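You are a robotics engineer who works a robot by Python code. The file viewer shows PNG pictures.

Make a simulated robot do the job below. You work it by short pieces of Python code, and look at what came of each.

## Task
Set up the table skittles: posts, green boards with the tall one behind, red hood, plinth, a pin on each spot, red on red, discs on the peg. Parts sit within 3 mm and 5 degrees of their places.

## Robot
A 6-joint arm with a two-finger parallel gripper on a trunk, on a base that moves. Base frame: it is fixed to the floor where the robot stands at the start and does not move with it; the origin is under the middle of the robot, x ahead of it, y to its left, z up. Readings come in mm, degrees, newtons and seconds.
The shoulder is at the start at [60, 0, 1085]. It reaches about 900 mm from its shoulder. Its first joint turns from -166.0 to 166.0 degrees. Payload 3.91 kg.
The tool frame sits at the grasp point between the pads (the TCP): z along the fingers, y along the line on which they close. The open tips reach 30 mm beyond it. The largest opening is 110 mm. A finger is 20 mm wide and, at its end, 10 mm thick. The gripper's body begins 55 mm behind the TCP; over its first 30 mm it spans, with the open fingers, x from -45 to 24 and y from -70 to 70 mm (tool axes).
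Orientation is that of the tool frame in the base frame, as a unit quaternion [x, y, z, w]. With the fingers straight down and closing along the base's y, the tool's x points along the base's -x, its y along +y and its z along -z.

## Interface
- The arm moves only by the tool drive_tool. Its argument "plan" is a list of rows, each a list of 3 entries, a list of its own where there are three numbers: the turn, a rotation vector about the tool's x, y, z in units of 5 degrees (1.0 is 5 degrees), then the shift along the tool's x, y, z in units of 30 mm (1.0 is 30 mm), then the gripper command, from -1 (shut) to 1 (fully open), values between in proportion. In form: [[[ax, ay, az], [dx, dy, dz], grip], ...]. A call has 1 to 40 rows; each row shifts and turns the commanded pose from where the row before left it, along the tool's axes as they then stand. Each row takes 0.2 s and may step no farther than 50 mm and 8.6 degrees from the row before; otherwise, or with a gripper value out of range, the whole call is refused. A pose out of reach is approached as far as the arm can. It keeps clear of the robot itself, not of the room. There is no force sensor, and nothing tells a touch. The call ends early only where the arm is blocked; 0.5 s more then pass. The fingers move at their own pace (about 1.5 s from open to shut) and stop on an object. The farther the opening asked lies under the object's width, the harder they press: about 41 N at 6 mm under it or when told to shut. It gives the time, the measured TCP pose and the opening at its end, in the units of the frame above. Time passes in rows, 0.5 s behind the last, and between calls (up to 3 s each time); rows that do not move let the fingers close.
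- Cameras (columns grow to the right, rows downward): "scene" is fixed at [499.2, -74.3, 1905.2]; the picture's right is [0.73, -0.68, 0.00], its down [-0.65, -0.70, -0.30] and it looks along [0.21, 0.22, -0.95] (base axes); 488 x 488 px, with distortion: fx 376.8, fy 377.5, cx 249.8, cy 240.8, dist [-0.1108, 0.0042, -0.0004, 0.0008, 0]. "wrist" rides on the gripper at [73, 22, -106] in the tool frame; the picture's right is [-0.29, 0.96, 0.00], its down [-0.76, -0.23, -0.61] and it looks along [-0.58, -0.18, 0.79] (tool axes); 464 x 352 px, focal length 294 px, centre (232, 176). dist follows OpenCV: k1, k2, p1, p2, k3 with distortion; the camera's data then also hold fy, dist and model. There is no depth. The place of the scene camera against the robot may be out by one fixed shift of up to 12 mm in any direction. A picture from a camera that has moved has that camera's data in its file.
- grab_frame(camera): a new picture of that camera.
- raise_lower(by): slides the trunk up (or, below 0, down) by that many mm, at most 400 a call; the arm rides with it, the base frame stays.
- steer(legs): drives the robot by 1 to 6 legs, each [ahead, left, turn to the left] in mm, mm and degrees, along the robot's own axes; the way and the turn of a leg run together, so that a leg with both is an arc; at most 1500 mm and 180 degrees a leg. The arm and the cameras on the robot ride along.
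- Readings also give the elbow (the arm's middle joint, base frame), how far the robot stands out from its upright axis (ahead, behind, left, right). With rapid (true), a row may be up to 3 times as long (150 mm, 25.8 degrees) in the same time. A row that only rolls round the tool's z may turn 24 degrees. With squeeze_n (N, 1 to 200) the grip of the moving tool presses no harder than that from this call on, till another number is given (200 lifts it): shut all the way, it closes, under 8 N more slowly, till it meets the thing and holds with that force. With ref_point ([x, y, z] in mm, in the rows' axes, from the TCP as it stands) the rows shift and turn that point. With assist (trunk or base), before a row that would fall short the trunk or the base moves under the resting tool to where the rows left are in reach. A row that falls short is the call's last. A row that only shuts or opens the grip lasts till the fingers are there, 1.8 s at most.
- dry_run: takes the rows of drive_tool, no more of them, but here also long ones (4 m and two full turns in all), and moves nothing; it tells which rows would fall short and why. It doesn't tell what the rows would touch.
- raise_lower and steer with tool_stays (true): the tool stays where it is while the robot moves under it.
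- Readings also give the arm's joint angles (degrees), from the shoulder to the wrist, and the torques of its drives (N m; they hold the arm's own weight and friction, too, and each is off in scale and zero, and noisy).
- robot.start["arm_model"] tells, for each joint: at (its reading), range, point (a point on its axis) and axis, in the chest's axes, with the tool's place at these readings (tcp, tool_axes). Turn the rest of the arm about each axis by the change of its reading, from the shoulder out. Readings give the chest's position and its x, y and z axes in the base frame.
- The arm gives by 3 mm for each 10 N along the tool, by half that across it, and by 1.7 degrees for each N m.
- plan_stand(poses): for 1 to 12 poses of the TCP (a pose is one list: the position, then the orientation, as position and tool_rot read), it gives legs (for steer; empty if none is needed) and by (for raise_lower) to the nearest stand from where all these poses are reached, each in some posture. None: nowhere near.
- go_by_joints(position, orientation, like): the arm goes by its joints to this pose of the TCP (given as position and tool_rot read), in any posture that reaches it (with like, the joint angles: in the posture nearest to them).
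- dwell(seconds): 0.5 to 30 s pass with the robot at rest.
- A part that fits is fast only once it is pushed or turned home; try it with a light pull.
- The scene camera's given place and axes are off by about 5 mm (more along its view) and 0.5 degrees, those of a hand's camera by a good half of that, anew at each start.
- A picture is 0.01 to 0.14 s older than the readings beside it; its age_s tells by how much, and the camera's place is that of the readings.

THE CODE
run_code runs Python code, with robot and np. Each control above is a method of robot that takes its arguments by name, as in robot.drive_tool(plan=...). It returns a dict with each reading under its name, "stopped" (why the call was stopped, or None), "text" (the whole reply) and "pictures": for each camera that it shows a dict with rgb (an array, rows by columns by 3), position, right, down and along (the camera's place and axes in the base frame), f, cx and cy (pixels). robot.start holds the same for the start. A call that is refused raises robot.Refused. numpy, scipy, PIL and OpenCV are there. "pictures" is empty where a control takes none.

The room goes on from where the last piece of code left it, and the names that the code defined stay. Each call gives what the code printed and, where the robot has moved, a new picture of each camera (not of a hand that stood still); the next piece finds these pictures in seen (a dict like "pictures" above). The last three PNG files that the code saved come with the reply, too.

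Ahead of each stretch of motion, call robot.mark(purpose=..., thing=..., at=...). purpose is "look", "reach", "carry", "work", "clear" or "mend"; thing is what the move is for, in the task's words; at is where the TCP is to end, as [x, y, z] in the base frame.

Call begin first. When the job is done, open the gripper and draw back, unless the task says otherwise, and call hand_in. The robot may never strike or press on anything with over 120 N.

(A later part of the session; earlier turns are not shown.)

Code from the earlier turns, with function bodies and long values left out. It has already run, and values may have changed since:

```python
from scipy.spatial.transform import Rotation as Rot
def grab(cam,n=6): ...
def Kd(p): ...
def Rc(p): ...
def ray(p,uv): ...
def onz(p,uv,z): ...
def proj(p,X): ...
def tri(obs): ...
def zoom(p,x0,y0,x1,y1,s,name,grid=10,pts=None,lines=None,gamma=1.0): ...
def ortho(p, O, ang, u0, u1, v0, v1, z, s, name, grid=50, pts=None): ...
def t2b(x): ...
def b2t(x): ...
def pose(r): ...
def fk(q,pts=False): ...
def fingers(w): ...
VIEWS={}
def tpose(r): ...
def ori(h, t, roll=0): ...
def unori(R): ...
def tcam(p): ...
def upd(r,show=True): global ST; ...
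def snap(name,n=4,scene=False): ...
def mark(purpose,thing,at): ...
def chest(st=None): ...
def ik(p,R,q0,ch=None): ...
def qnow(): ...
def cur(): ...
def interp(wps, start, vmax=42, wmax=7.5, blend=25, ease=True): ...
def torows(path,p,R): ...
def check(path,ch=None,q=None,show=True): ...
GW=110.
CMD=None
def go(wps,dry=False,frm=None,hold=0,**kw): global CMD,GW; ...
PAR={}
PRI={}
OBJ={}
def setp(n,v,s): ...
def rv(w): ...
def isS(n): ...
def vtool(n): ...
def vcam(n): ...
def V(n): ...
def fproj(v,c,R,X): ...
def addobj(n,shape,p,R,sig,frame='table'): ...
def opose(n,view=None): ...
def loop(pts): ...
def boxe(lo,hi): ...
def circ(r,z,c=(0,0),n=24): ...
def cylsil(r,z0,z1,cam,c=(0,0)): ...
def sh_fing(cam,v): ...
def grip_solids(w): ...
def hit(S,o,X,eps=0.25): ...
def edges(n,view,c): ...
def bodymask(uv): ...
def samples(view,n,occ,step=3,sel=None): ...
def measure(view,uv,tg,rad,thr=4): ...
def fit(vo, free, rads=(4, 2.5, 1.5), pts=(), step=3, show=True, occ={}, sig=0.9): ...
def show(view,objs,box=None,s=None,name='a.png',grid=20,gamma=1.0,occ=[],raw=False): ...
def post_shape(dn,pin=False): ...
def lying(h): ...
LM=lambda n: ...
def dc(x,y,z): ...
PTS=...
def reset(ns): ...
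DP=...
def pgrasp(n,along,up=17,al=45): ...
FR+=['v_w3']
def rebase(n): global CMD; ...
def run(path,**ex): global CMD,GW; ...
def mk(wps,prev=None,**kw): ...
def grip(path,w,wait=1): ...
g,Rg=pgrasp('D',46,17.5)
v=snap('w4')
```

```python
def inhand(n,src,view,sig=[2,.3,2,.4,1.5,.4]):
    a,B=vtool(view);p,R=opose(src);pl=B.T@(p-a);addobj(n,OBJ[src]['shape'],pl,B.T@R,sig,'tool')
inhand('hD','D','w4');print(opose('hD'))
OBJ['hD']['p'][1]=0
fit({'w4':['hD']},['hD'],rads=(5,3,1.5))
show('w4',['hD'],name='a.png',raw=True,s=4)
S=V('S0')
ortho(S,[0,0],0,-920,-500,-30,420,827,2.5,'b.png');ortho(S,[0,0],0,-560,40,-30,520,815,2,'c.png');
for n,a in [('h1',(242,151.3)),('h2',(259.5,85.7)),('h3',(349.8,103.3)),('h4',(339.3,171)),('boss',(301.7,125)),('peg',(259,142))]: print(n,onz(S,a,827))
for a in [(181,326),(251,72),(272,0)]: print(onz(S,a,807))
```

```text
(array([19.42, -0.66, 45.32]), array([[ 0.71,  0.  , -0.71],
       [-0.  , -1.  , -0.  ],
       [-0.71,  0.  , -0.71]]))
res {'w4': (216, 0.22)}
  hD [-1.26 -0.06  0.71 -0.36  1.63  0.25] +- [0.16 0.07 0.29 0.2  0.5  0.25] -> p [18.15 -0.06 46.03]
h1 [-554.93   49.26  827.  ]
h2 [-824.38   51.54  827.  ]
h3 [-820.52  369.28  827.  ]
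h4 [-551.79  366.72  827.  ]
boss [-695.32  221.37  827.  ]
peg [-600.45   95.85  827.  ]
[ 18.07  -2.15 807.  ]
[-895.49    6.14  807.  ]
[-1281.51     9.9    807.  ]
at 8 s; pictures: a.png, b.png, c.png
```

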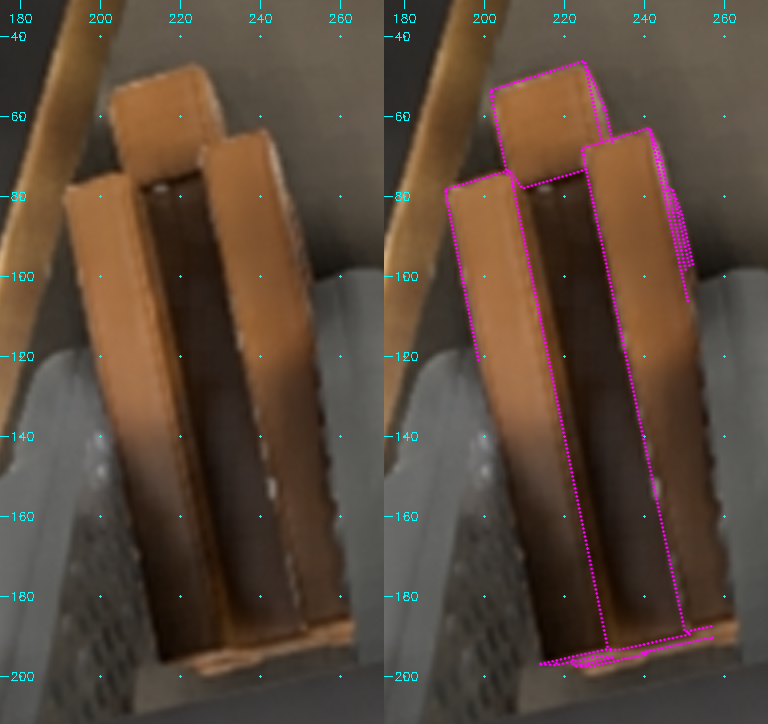

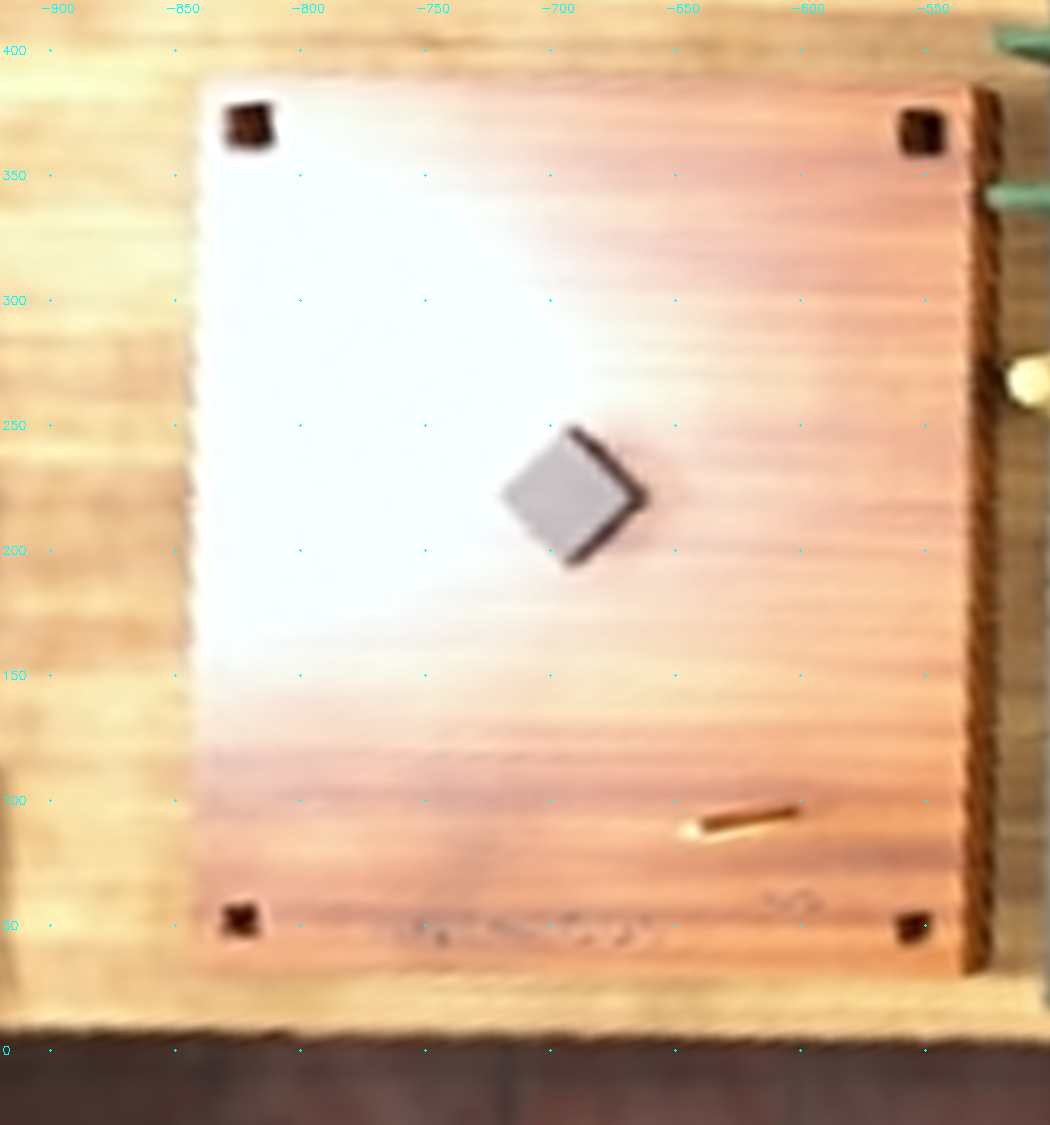

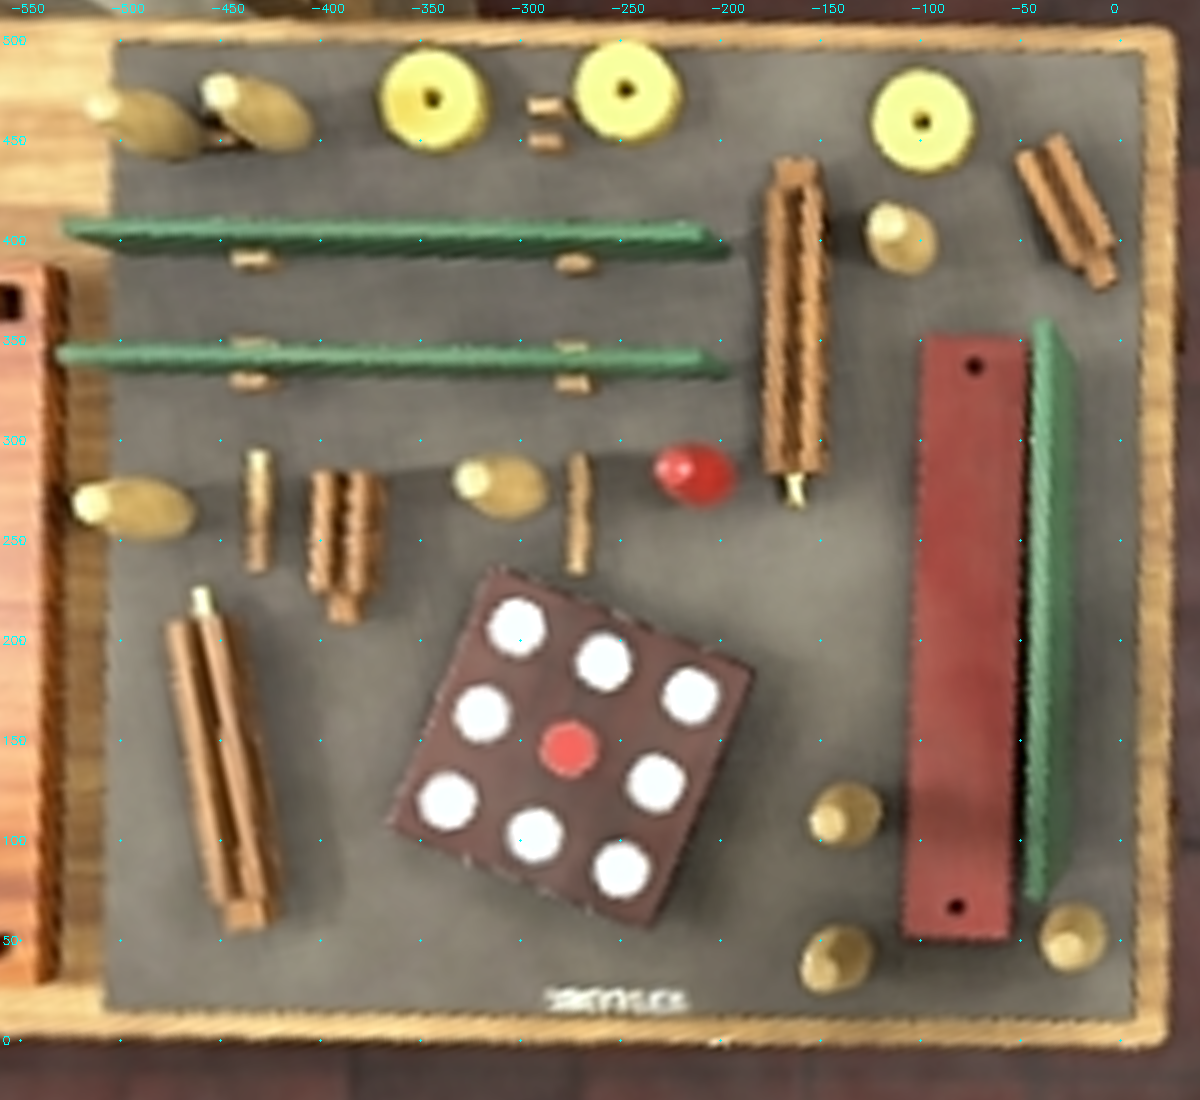

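```python
def leg(a,b):
    # constant twist from a=(u,v,h) to b
    th=np.radians(b[2]-a[2]);d=Rot.from_euler('z',-a[2],degrees=True).apply([b[0]-a[0],b[1]-a[1],0])[:2]
    if abs(th)>1e-4:
        Vm=np.array([[np.sin(th),-(1-np.cos(th))],[1-np.cos(th),np.sin(th)]])/th;d=np.linalg.solve(Vm,d)
    return [float(d[0]),float(d[1]),float(np.degrees(th))]
mark('carry','short post',[-824,51,875])
ch=chest();print(ch)
hd=np.radians(ch[3]+10)
pc=np.r_[ch[:2]+370*np.array([np.cos(hd),np.sin(hd)]),1100]
path=mk([(CMD[0]+[0,0,60],CMD[1],0,35),(CMD[0]+[15,0,170],ori(122,-38),0),(pc,ori(ch[3]+5,-15),0)])
print(pc);check(path)
run(path)
v=snap('w5')
L=[leg([ch[0],ch[1],ch[3]],[230,-370,90]),leg([230,-370,90],[-380,-318,90])];print(L)
r=upd(robot.steer(legs=L[:1]));v=snap('w6',scene=True)
```

```text
[ 375.18  173.68 1084.8   145.59]
[  38.25  326.59 1100.  ]
rows 11 ik err 0.01 margin [153.  50.  56. 148.  18. 154.] max step [3. 6. 6. 2. 3. 3.] end [-11.  14.  96.   2.  84.   6.]
t 10.9 stop None | p [  38.06  324.96 1100.8 ] ori [150.69 -14.86  -0.24] w 25.2 | q [-11.0, 14.2, 0.0, 96.4, 1.4, 84.2, 5.6] | base [373.5  174.59] 145.6 sh z 1085.7
   meas-cmd [-0.19 -1.63  0.8 ] [0.27 0.01 0.16] tq [0.28, -9.29, -0.08, -5.23, 0.08, 0.22, -0.07]
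[[-429.9183756014749, 397.34540722307474, -55.58907538605152], [51.999999999999865, 610.0, 0.0]]
t 14.2 stop None | p [ 165.74   -8.76 1101.9 ] ori [ 96.01 -14.92  -0.29] w 25.2 | q [-11.0, 14.1, 0.0, 96.4, 1.4, 84.3, 5.6] | base [ 240.38 -373.57] 90.8 sh z 1085.0
at 14 s; pictures: scene, wrist
```

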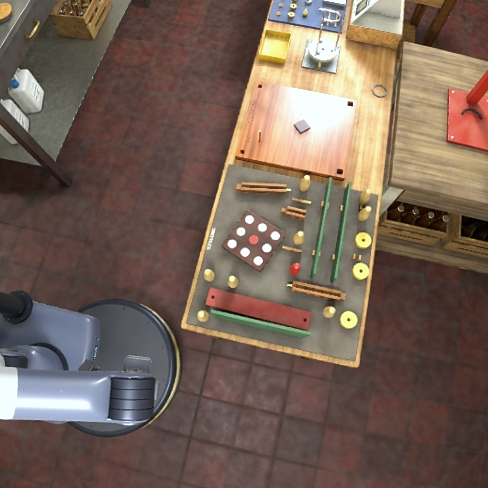

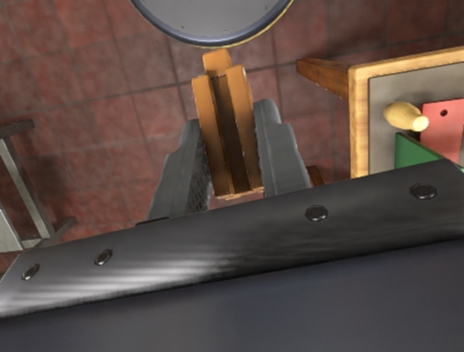

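```python
ch=chest();print(ch)
r=upd(robot.steer(legs=[leg([ch[0],ch[1],ch[3]],[-380,-322,90])]));v=snap('w7',scene=True);print(chest())
zoom(v,0,0,464,260,3,'a.png',grid=20)
zoom(VIEWS['w5'],0,0,464,260,3,'b.png',grid=20)
```

```text
[ 235.15 -372.88 1085.     90.86]
t 17.8 stop None | p [-440.8    44.84 1100.8 ] ori [ 94.74 -14.96  -0.09] w 25.2 | q [-11.0, 14.1, 0.0, 96.4, 1.4, 84.3, 5.6] | base [-377.14 -321.99] 89.8 sh z 1084.5
[-377.58 -319.63 1084.5    89.76]
at 18 s; pictures: scene, wrist, a.png, b.png
```

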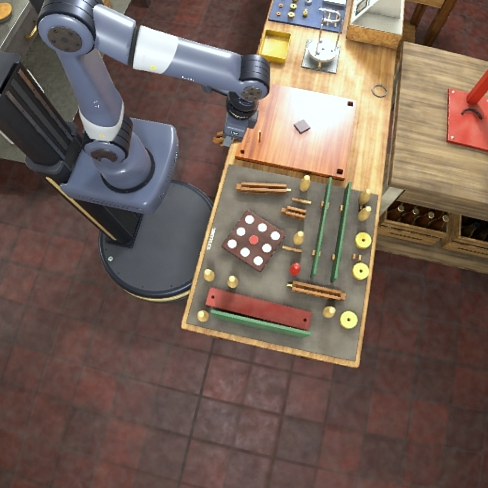

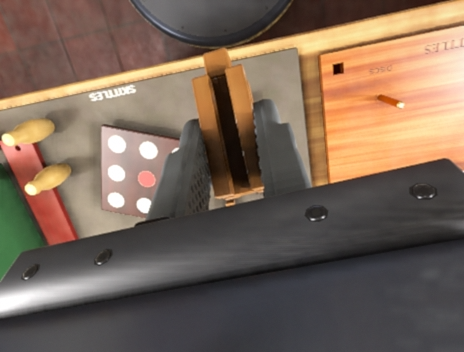

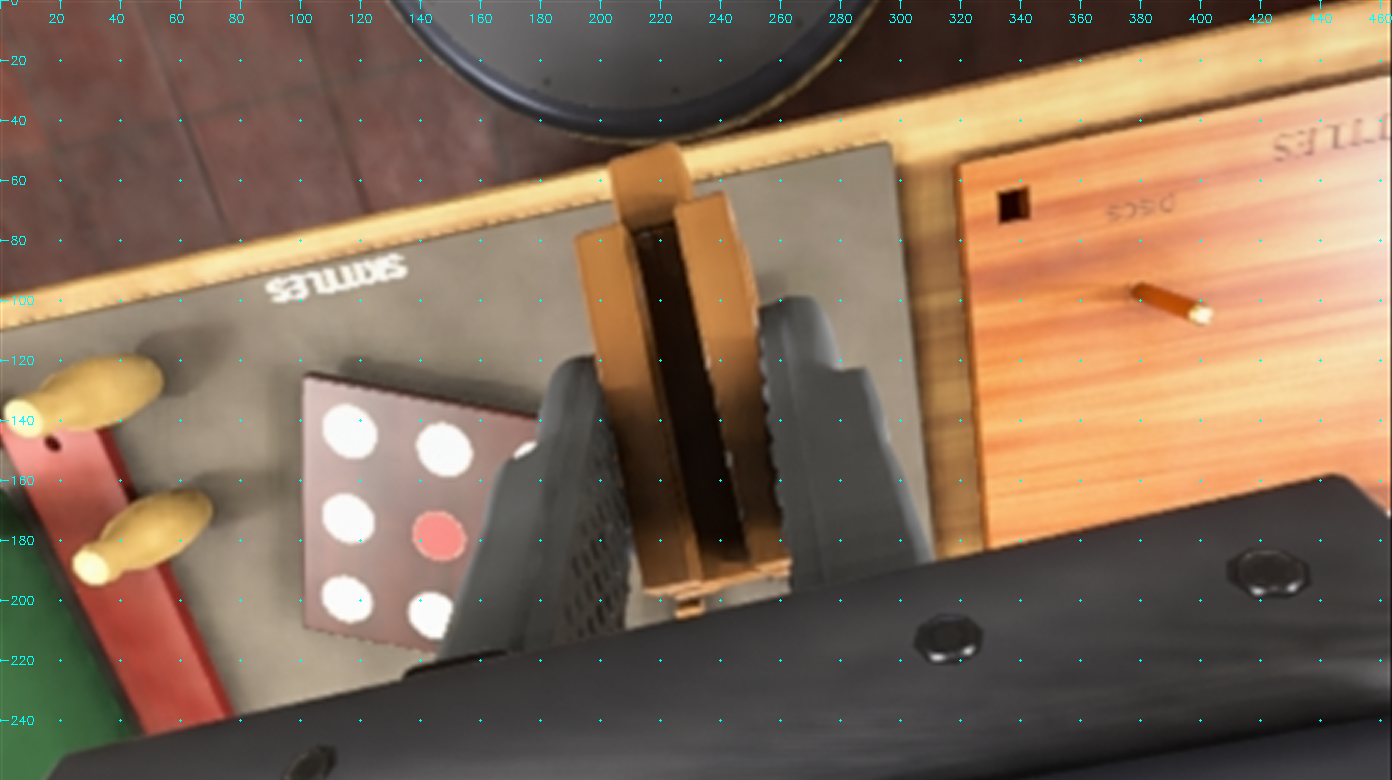

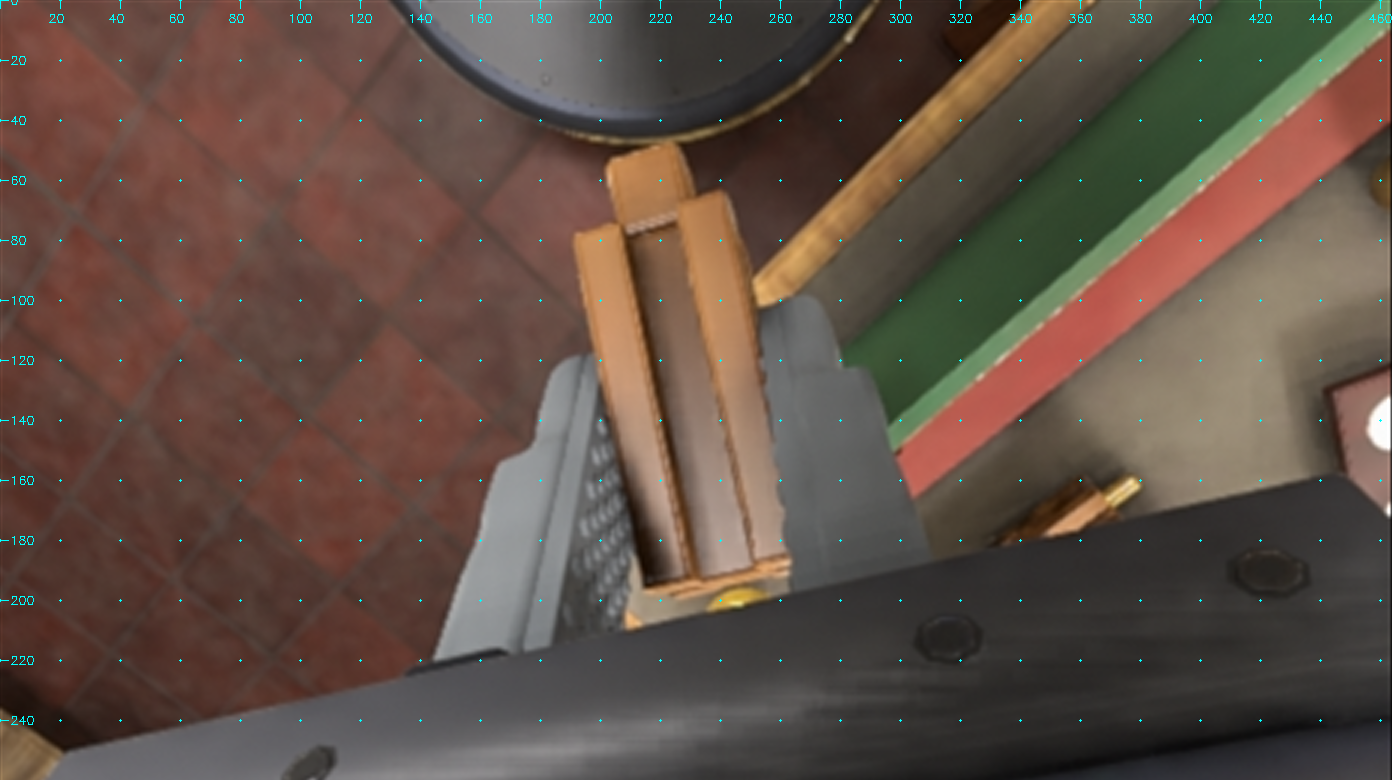

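```python
# base board frame: origin on the top face amid the four holes
setp('dB',[134.5,159,7,9.5,19,19,20],[3,3,1,1,2,2,4])  # hole x, hole y, half hole front, back, margin x, margin y, thickness
setp('dK',[0,12,19.5,8],[3,4,2,3]);setp('dG',[87,-114,3.5,65],[5,5,1,10])
def sh_base(cam,v):
    X,Y,f,b,mx,my,T=PAR['dB'];E=[]
    for sx,sy,h in((1,-1,f),(-1,-1,f),(1,1,b),(-1,1,b)):
        E+=loop([[sx*X-h,sy*Y-h,0],[sx*X+h,sy*Y-h,0],[sx*X+h,sy*Y+h,0],[sx*X-h,sy*Y+h,0]])
    E+=boxe([-X-mx,-Y-my,-T],[X+mx,Y+my,0])[4:8]
    return E,[('b',[-X-mx,-Y-my,-T],[X+mx,Y+my,0])]
def sh_key(cam,v):
    x,y,h,H=PAR['dK'];Q=rv([0,0,45]);c=Q.T@[x,y,0]
    return boxe(c+[-h,-h,0],c+[h,h,H]),[('b',c+[-h,-h,0],c+[h,h,H])]
def sh_peg(cam,v):
    x,y,r,H=PAR['dG'];c=np.array([x,y]);return cylsil(r,1,H-4,cam,c)+circ(r,0,c,12),[('c',r,0,H,c)]
addobj('B',sh_base,[-688,209,828],rv([0,0,-.5]),[10,10,8,.1,.1,2])
addobj('K',sh_key,[0,0,0],rv([0,0,45]),0,'B');addobj('G',sh_peg,[0,0,0],np.eye(3),0,'B')
setp('dP',[68.5,46,14,10],[3,2,1.5,4]) # half side, pitch, spot radius, plate thickness
def sh_pl(cam,v):
    h,p,r,T=PAR['dP'];E=boxe([-h,-h,-T],[h,h,0])[4:8]
    for i in(-1,0,1):
        for j in(-1,0,1): E+=circ(r,0,(i*p,j*p),16)
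    return E,[('b',[-h,-h,-T],[h,h,0])]
addobj('P',sh_pl,[-274,146,828],rv([0,0,-21]),[10,10,10,0,0,5])
def hole(i): return lambda:np.array([(1,-1,1,-1)[i]*PAR['dB'][0],(-1,-1,1,1)[i]*PAR['dB'][1],0])
def spot(i,j): return lambda:np.array([i*PAR['dP'][1],j*PAR['dP'][1],0])
BP=[('S0','B',hole(0),(242,151.3)),('S0','B',hole(1),(259.5,85.7)),('S0','B',hole(3),(349.8,103.3)),('S0','B',hole(2),(339.3,171)),('w7','B',hole(0),(337.8,68.3)),
('S0','P',spot(0,0),(253.3,239)),('S0','P',spot(1,-1),(231.7,243.3)),('S0','P',spot(1,1),(257.8,260.3)),('w7','P',spot(0,0),(146.3,178.5)),('w7','P',spot(1,-1),(116.5,143.5)),('w7','P',spot(1,1),(115.8,199.3))]
BP[6]=('S0','P',spot(-1,-1),(249,219));BP.append(('S0','P',spot(1,-1),(231.7,243.3)))
PTS+=[('w7',None,LM('L5'),(17.3,147.5)),('w7',None,LM('L7'),(7.8,139.2))]
FR+=['v_w5','v_w7','v_w6','B','dB','P','dP'];vtool('w5');vtool('w6');vtool('w7')
print(proj(V('S0'),opose('P')[0]+opose('P')[1]@[46,-46,0]),proj(V('S0'),opose('P')[0]+opose('P')[1]@[-46,-46,0]),proj(V('S0'),opose('P')[0]+opose('P')[1]@[46,46,0]))
fit({},['B','dB','P','dP','v_w7'],rads=(0,),pts=BP)
VO={'w0':['F','D'],'w1':['F','D'],'w2':['F','D'],'w3':['F','D'],'S0':['D','B','P','K','G'],'Sw2':['F'],'Sw3':['F'],'w7':['B','P','G']}
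fit(VO,FR+['he','dK','dG'],rads=(3,2,1.5,1.2),pts=PTS,occ={'w7':['hD']})
show('w7',['B','P','G'],name='a.png',occ=['hD'],s=3);show('S0',['B','P','K','G'],name='b.png')
zoom(VIEWS['w5'],400,80,464,180,9,'c.png',gamma=.8)
```

```text
[231.79 242.74] [248.81 218.31] [257.96 259.24]
res {'S0': (16, 0.23), 'w7': (8, 0.25)}
  B [-1.65 -0.91 -4.43  0.02 -0.   -0.15] +- [2.24 0.66 3.41 0.1  0.1  0.22] -> p [-689.65  208.09  823.57]
  dB [135.64 160.34   7.     9.5   19.    19.    20.  ] +- [1.01 0.69 1.   1.   2.   2.   4.  ] 
  P [ 3.54 -0.27  2.31  0.    0.   -0.57] +- [0.59 0.57 1.38 0.   0.   0.42] -> p [-270.46  145.73  830.31]
  dP [68.5 46.  14.  10. ] +- [3.   0.37 1.5  4.  ] 
  v_w7 [-1.07  2.01  0.31  0.13  0.07  0.03] +- [0.65 0.56 0.69 0.08 0.08 0.08] 
res {'w0': (130, 0.2), 'w1': (211, 0.14), 'w2': (270, 0.38), 'w3': (353, 0.35), 'S0': (474, 0.14), 'Sw2': (14, 0.37), 'Sw3': (14, 0.21), 'w7': (268, 0.08)}
  sc [  4.87   1.68 -13.29   0.04  -0.14   0.12] +- [4.07 4.19 2.4  0.22 0.22 0.1 ] 
  v_w0 [ 0.6   0.14  0.16  0.02 -0.04 -0.03] +- [0.57 0.6  0.65 0.07 0.07 0.07] 
  v_w1 [ 0.27 -0.81 -0.03 -0.06 -0.02  0.02] +- [0.57 0.53 0.66 0.07 0.07 0.08] 
  v_w2 [-0.03  1.01 -0.22  0.03  0.    0.  ] +- [0.42 0.44 0.6  0.08 0.08 0.08] 
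  D [ 7.53 -1.1  24.78  0.    0.    0.14] +- [0.5  0.58 1.12 0.   0.   0.14] -> p [-12.47 389.9  821.78]
  dS [12.99  4.55  7.48 59.22  6.33 14.58] +- [0.08 0.07 0.48 0.36 0.14 0.32] 
  L1 [-71.46 336.18 819.03] +- [0.6  0.84 1.68] 
  L2 [  9.91 497.32 799.81] +- [0.96 1.29 2.79] 
  L3 [  9.46   8.82 803.27] +- [1.66 1.22 4.57] 
  L4 [-98.85 457.37 820.96] +- [1.86 1.04 3.99] 
  L5 [-79.19  65.86 817.33] +- [0.97 0.9  1.35] 
  L6 [-17.93  55.32 886.34] +- [1.6  0.86 3.16] 
  L7 [-133.67   43.01  882.63] +- [0.97 0.77 1.06] 
  v_w3 [-0.66 -0.78 -0.13 -0.02  0.02 -0.01] +- [0.43 0.46 0.59 0.08 0.08 0.08] 
  v_w5 [0. 0. 0. 0. 0. 0.] +- [0.7  0.7  0.7  0.08 0.08 0.08] 
  v_w7 [-0.19  0.45  0.02  0.03  0.01  0.03] +- [0.67 0.61 0.67 0.08 0.08 0.07] 
  v_w6 [0. 0. 0. 0. 0. 0.] +- [0.7  0.7  0.7  0.08 0.08 0.08] 
  B [-1.09 -5.33 -5.3  -0.   -0.    0.28] +- [1.65 1.13 3.54 0.1  0.1  0.14] -> p [-689.09  203.67  822.7 ]
  dB [135.05 159.64   6.5    9.49  20.24  20.16  20.  ] +- [0.84 0.64 0.3  0.77 0.49 0.48 4.  ] 
  P [ 4.94 -1.69  1.37  0.    0.   -0.26] +- [0.72 0.79 1.31 0.   0.   0.21] -> p [-269.06  144.31  829.37]
  dP [68.64 46.02 13.31 10.  ] +- [0.24 0.2  0.14 4.  ] 
  he [-5.01 -1.22 -0.85 -0.02  0.32 -0.03] +- [0.29 0.24 0.28 0.08 0.14 0.08] 
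  dK [ 0.1  12.35 19.38  9.41] +- [1.56 1.09 0.74 2.27] 
  dG [  85.35 -114.78    3.86   65.  ] +- [ 1.01  0.64  0.23 10.  ]
at 18 s; pictures: a.png, b.png, c.png
```

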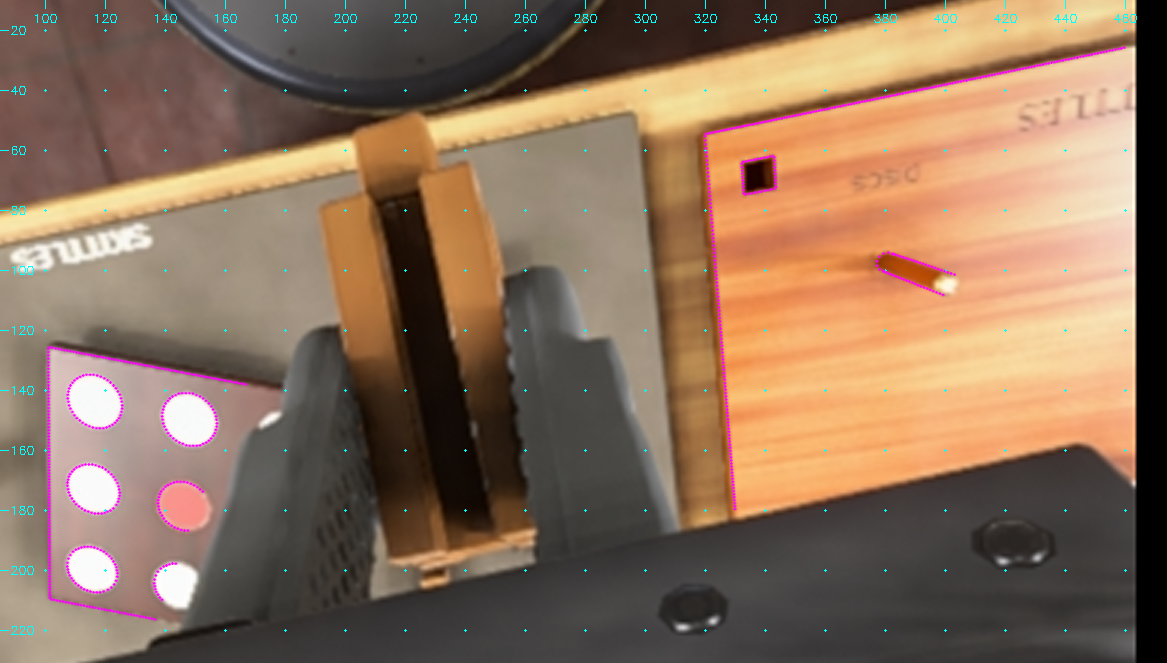

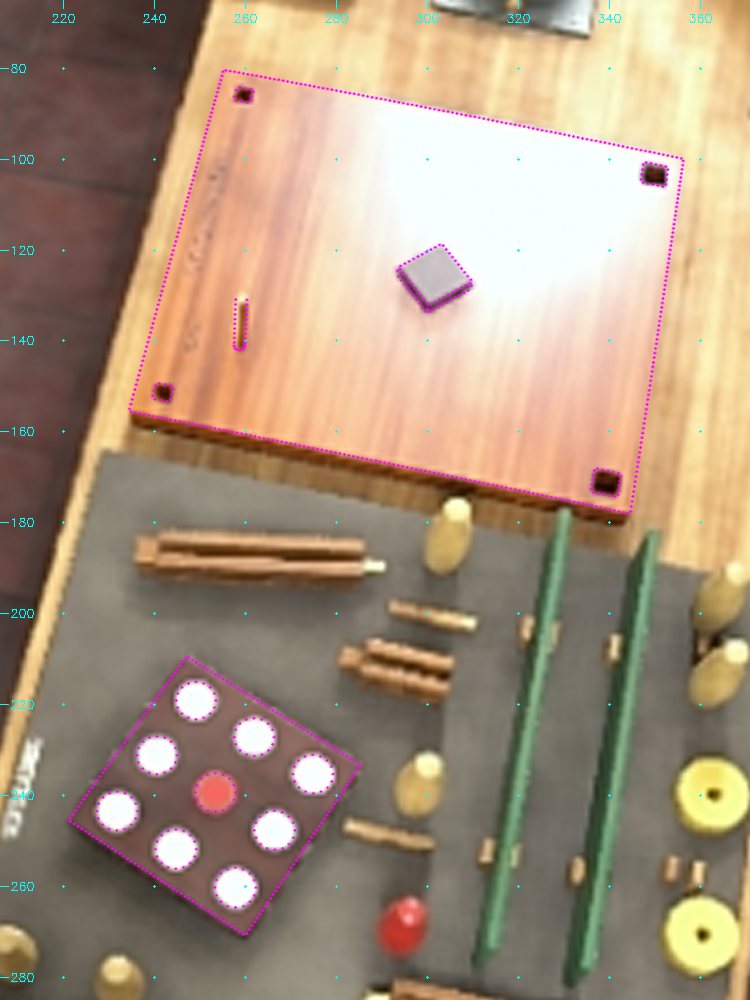

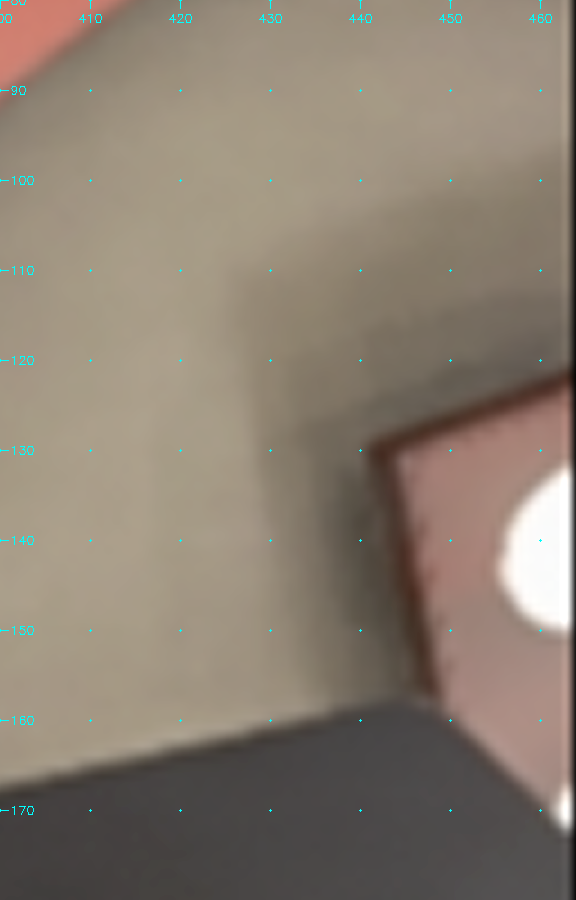

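```python
def virt(p,R,w,name='tmp'):
    VIEWS[name]=dict(rgb=np.zeros((352,464,3),np.uint8),f=294.5,cx=232.,cy=176.,R0=R,p0=np.array(p,float),w=w,position=np.array(p,float));setp('v_'+name,np.zeros(6),1);return name
def vis(p,R,w,X,occ=[]):
    n=virt(p,R,w);c,Rr=vcam(n);X=np.array(X,float).reshape(-1,3);uv=fproj(VIEWS[n],c,Rr,X)
    ok=(uv[:,0]>8)&(uv[:,0]<456)&(uv[:,1]>6)&~bodymask(uv+[0,6])&(((X-c)@Rr)[:,2]>20)
    for m in occ:
        _,S,a,B=edges(m,n,c);ok&=~hit(S,B.T@(c-a),(X-a)@B,-3)
    a,B=vtool(n);ok&=~hit(grip_solids(w),B.T@(c-a),(X-a)@B,-2)
    return [(int(u),int(v),bool(o)) for (u,v),o in zip(uv,ok)]
def holep(i): p,R=opose('B');return p+R@hole(i)()
def byaw(): R=opose('B')[1];return np.degrees(np.arctan2(R[1,0],R[0,0]))
def toolfor(hn,p,R):
    a,B=opose(hn);Rt=R@B.T;return p-Rt@a,Rt
def upright(h): return Rot.from_euler('z',h+180,degrees=True).as_matrix()   # post x faces the camera
H=np.array([holep(i) for i in range(4)]);print(H,byaw())
fit({'w4':['hD'],'w5':['hD'],'w6':['hD'],'w7':['hD']},['hD'],rads=(2,1.5))
pf,Rf=toolfor('hD',H[1]+[0,0,15+12],upright(180+byaw()));print(pf,unori(Rf))
print('final',vis(pf,Rf,25,[H[1],H[1]+[7,0,0]],['hD']))
for p,h,t in [([-720,60,980],130,0),([-700,100,980],130,0),([-740,110,970],145,5),([-760,110,960],150,10),([-760,120,950],160,15)]:
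    print(p,h,t,vis(p,ori(h,t),25,list(H)+[[-689,216,830],[-604,89,830]],['hD']))
rebase('w7')
path=mk([([-760,110,960],ori(150,10),0),(pf+[0,0,20],Rf,0),(pf,Rf,0)]);check(path);
```

```text
[[-554.65   43.52  822.7 ]
 [-824.74   44.55  822.7 ]
 [-553.44  362.8   822.69]
 [-823.52  363.83  822.69]] -0.2180560659535198
res {'w4': (217, 0.25), 'w5': (218, 0.32), 'w6': (218, 0.28), 'w7': (213, 0.28)}
  hD [-1.38 -0.13  0.66 -0.39  1.18  0.08] +- [0.08 0.04 0.14 0.13 0.24 0.16] -> p [18.03 -0.13 45.98]
[-803.99   43.88  894.52] [-179.95   46.26   -0.7 ]
final [(211, 34, True), (208, 27, True)]
[-720, 60, 980] 130 0 [(23, -63, False), (343, 87, True), (22, 227, True), (216, 276, False), (151, 181, False), (84, 34, True)]
[-700, 100, 980] 130 0 [(57, -122, False), (391, 54, True), (39, 211, True), (238, 264, False), (179, 159, False), (119, -8, False)]
[-740, 110, 970] 145 5 [(-24, -366, False), (358, 44, True), (-81, 135, False), (162, 235, False), (110, 107, True), (56, -139, False)]
[-760, 110, 960] 150 10 [(-170, -677, False), (344, 26, True), (-170, 93, False), (128, 216, False), (67, 76, True), (-17, -256, False)]
[-760, 120, 950] 160 15 [(-288, -1588, False), (353, 29, True), (-318, 2, False), (91, 195, True), (40, 33, True), (-27, -461, False)]
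rebase [-480.42 -281.57    0.77] [  0.08  -0.19 -55.76]
rows 17 ik err 0.01 margin [119.  67.  54.  67.  33.  37.] max step [ 5.  4.  4. 20.  7. 24.] end [ -43.   51.   98.   97.   32. -135.]
at 18 s; pictures: none, as the robot has not moved
```

```python
PRI['hD']=(np.zeros(6),np.array([2,.3,2,.15,.25,.15]));PAR['hD'][3:]=0
OBJ['hD']['R']=ori(0,-45.0).T@lying(0)
VO.update({'w4':['hD'],'w5':['hD','P'],'w6':['hD'],'w7':['B','P','G','hD']})
fit(VO,FR+['he','dK','dG','hD'],rads=(2,1.5,1.2),pts=PTS,show=False)
for n in('he','dS','hD','D','B','P'):print(n,PAR[n])
H=np.array([holep(i) for i in range(4)])
pf,Rf=toolfor('hD',H[1]+[0,0,15+12],upright(90+byaw()));print(pf,unori(Rf))
for p,h,t in [([-740,20,970],90,5),([-740,10,970],90,10),([-745,0,960],90,15)]:
    print(p,h,t,vis(p,ori(h,t),25,list(H)+[[-689,216,830],[-604,89,830]],['hD']))
path=mk([([-740,10,970],ori(90,10),0),(pf+[0,0,20],Rf,0),(pf,Rf,0)]);check(path);
show('w5',['hD'],name='a.png',raw=True,s=5)
```

```text
he [-5.12 -0.97 -0.83  0.08  0.36 -0.01]
dS [12.89  4.55  7.93 59.33  6.34 14.75]
hD [-1.4  -0.12  0.06 -0.19 -0.09  0.03]
D [ 7.83 -0.99 24.83  0.    0.    0.18]
B [-0.76 -5.44 -5.8  -0.   -0.    0.31]
P [ 5.44 -1.64  1.36  0.    0.   -0.22]
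[-824.66   25.07  894.05] [89.86 44.91 -0.23]
[-740, 20, 970] 90 5 [(52, 127, True), (336, 41, True), (182, 282, False), (348, 253, False), (235, 215, False), (120, 155, True)]
[-740, 10, 970] 90 10 [(51, 123, True), (334, 37, True), (183, 265, False), (342, 235, False), (234, 203, False), (121, 149, True)]
[-745, 0, 960] 90 15 [(42, 127, True), (330, 39, True), (180, 254, False), (334, 223, False), (230, 198, False), (115, 151, True)]
rows 14 ik err 0.04 margin [91. 63. 51. 97. 34. 48.] max step [ 6.  5.  3. 13.  6. 13.] end [-73.  55.  86. -67.  47. 124.]
at 18 s; pictures: a.png
```

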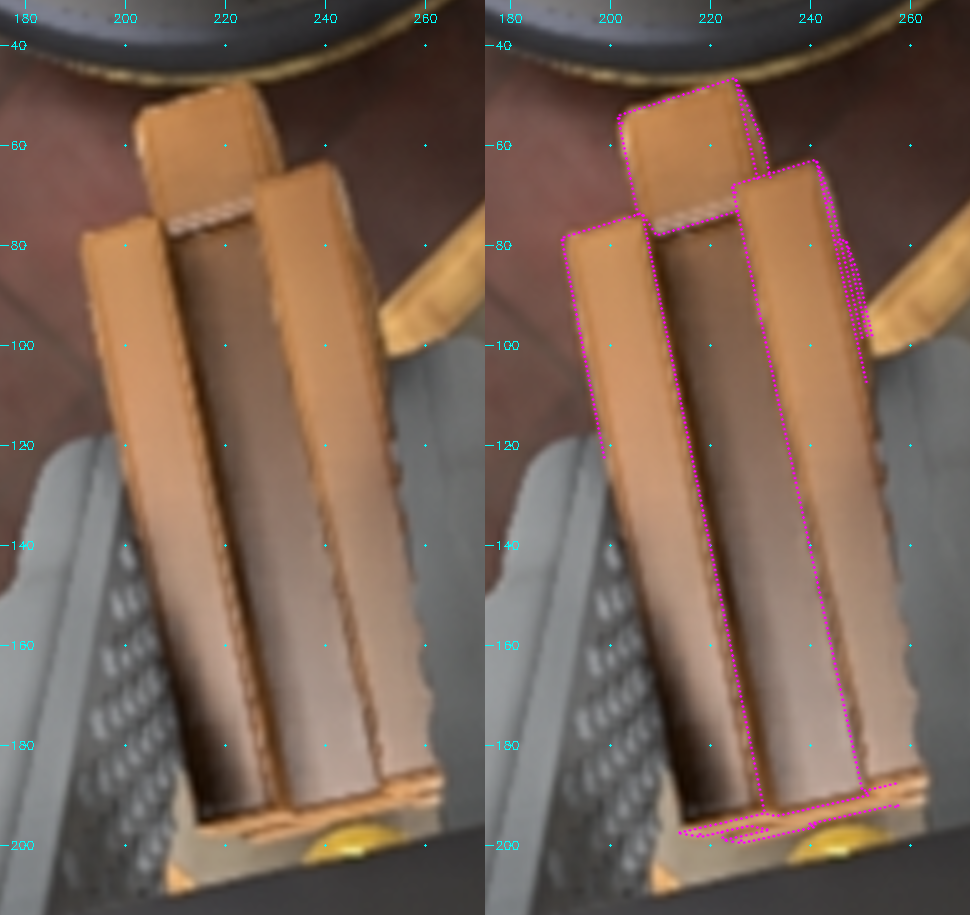

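```python
mark('carry','short post',[-824,25,868])
run(mk([([-735,10,970],ori(90,10),0)]))
v=snap('w8',scene=True);print(vtool('w8')[0]-CMD[0])
FR+=['v_w8'];VO['w8']=['B','G','hD']
fit({'w8':['B','G'],'w7':['B','G'],'S0':['B','G']},['B','dG','v_w8'],rads=(6,4,2),occ={'w7':['hD'],'w8':['hD']},show=False)
fit(VO,FR+['he','dK','dG','hD'],rads=(2,1.5,1.2),pts=PTS,show=False)
for n in('he','sc','dS','hD','D','B','dB','dG','P','v_w8'):print(n,PAR[n])
show('w8',['B','G'],box=[0,0,464,220],name='a.png',occ=['hD'],s=3)
zoom(v,305,15,365,70,14,'b.png')
```

```text
t 20.0 stop None | p [-735.15    8.93  968.3 ] ori [89.74 10.21  0.07] w 25.2 | q [-57.0, 34.2, 0.0, 94.0, -11.7, 46.8, 64.5] | base [-377.   -321.96] 89.8 sh z 1085.2
   meas-cmd [-0.15 -1.07 -1.7 ] [ 0.21  0.07 -0.24] tq [0.35, -15.56, -0.11, -4.87, -0.1, -0.21, -0.04]
[-0.01 -0.8  -1.49]
he [-4.94 -0.81 -0.75  0.1   0.24  0.06]
sc [  1.76   1.86 -14.56   0.06  -0.3    0.04]
dS [12.85  4.54  8.04 59.24  6.29 14.85]
hD [-1.48 -0.06 -0.14 -0.23 -0.15  0.04]
D [ 7.64 -0.64 25.16  0.    0.    0.11]
B [-0.72 -3.79 -8.17 -0.02 -0.01  0.21]
dB [134.82 159.58   6.55   9.49  20.03  20.13  20.  ]
dG [  84.82 -114.58    3.8    65.  ]
P [ 5.44 -0.64  1.64  0.    0.   -0.34]
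v_w8 [ 0.1  -0.49  0.14  0.01 -0.   -0.  ]
at 20 s; pictures: scene, wrist, a.png, b.png
```

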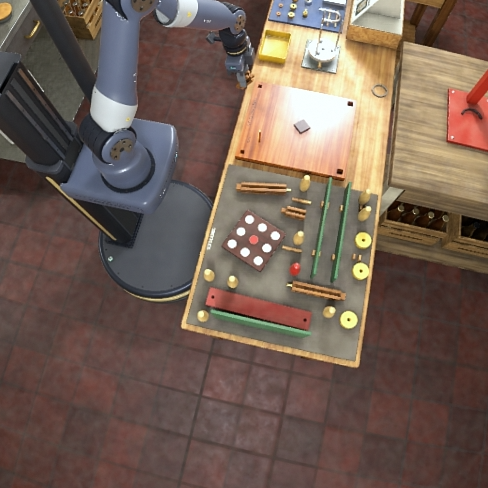

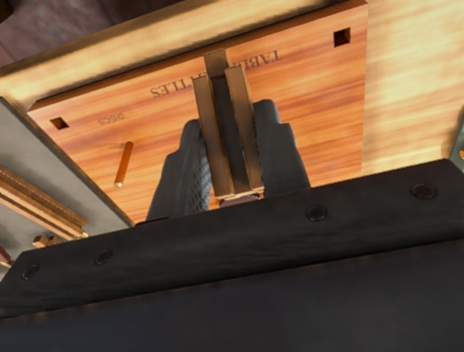

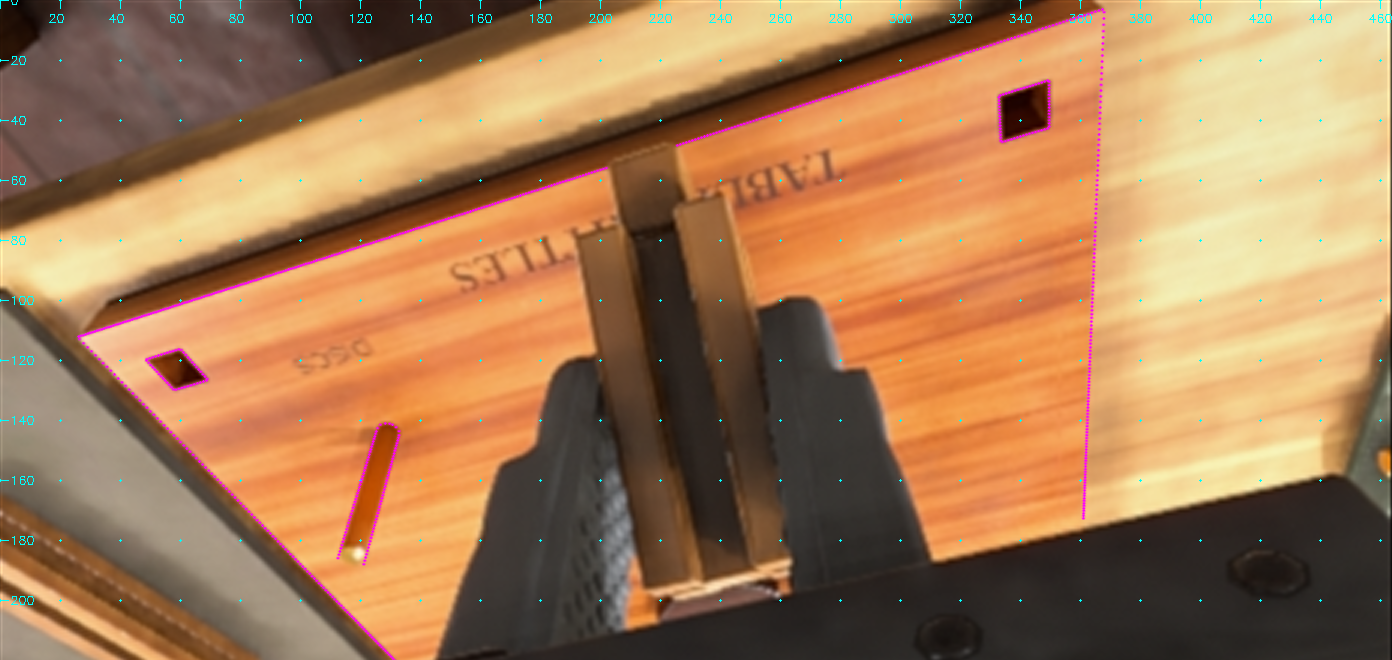

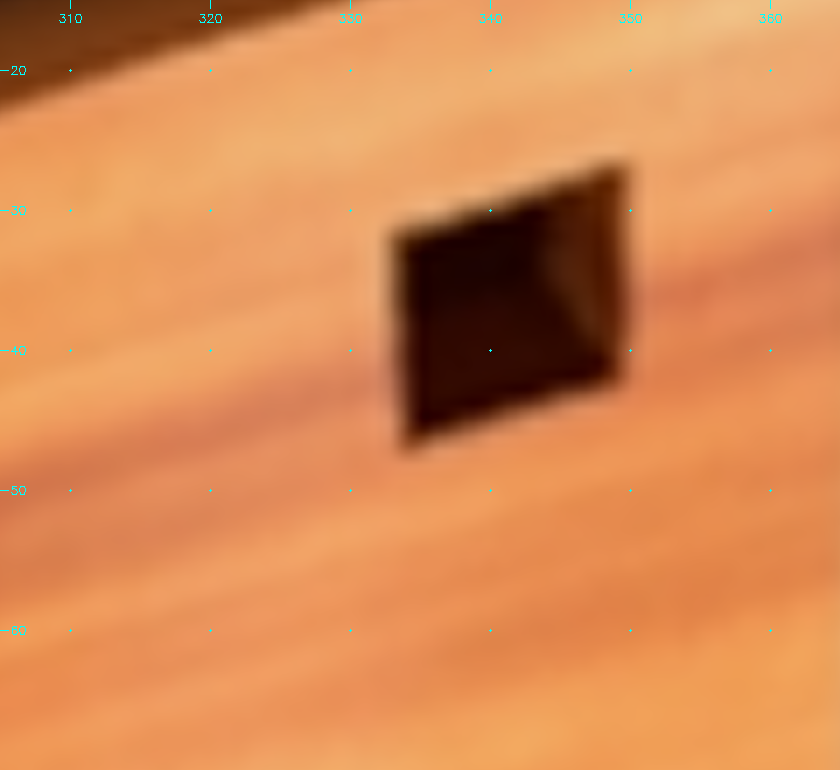

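```python
rebase('w8')
H=np.array([holep(i) for i in range(4)])
pf,Rf=toolfor('hD',H[1]+[0,0,15+11],upright(90+byaw()));print(pf,unori(Rf))
run(mk([(pf+[0,0,18],Rf,0),(pf,Rf,0,20)]))
v=snap('w9');print(vtool('w9')[0]-CMD[0])
FR+=['v_w9'];VO['w9']=['B','hD']
fit({'w9':['B'],'w8':['B','G'],'w7':['B','G'],'S0':['B','G']},['B','v_w9','v_w8'],rads=(6,4,2),occ={'w7':['hD'],'w8':['hD'],'w9':['hD']},show=False)
fit(VO,FR+['he','dK','dG','hD'],rads=(2,1.5,1.2),pts=PTS,show=False)
for n in('he','sc','dS','hD','D','B','dB','dG','P','v_w8','v_w9'):print(n,PAR[n])
def rel(hn,view,X,Rt,loc=(0,0,0)):
    p,R=opose(hn,view);return p+R@np.array(loc,float)-X,np.degrees(Rot.from_matrix(R@Rt.T).as_rotvec())
print(rel('hD','w9',holep(1),upright(90+byaw()),(0,0,-15)))
show('w9',['B','hD'],box=[160,0,280,110],name='a.png',raw=True,s=6);zoom(v,0,0,464,260,3,'b.png',grid=20)
```

```text
rebase [ 0.09 -1.29 -1.35] [ 0.14 -0.04 -0.13]
[-824.71   27.17  890.55] [89.76 44.85 -0.27]
t 22.4 stop None | p [-822.87   29.35  891.9 ] ori [89.69 44.71 -0.32] w 25.2 | q [-72.1, 55.0, 0.0, 86.1, -67.2, 46.7, 124.4] | base [-377.   -321.96] 89.8 sh z 1085.2
   meas-cmd [1.84 2.18 1.35] [-0.14 -0.04 -0.11] tq [0.02, -20.16, -0.16, -2.81, -0.6, 0.2, -0.06]
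[0.94 2.25 1.23]
he [-4.74 -0.81 -0.72  0.08  0.13  0.07]
sc [  2.12   2.4  -14.63   0.05  -0.26   0.02]
dS [12.81  4.54  8.12 59.19  6.19 14.86]
hD [-1.54 -0.03 -0.32 -0.28 -0.2   0.05]
D [ 7.35 -0.37 25.58  0.    0.    0.07]
B [-0.96 -3.21 -7.43 -0.04  0.02  0.16]
dB [134.88 159.4    6.59   9.51  20.02  20.13  20.  ]
dG [  84.84 -114.41    3.81   65.  ]
P [ 5.08 -0.14  1.98  0.    0.   -0.39]
v_w8 [-0.19  0.05  0.73  0.01  0.02 -0.02]
v_w9 [ 0.5  -0.63 -0.67  0.01 -0.02  0.01]
(array([ 1.91,  0.53, 10.85]), array([-0.09,  0.01, -0.05]))
at 22 s; pictures: scene, wrist, a.png, b.png
```

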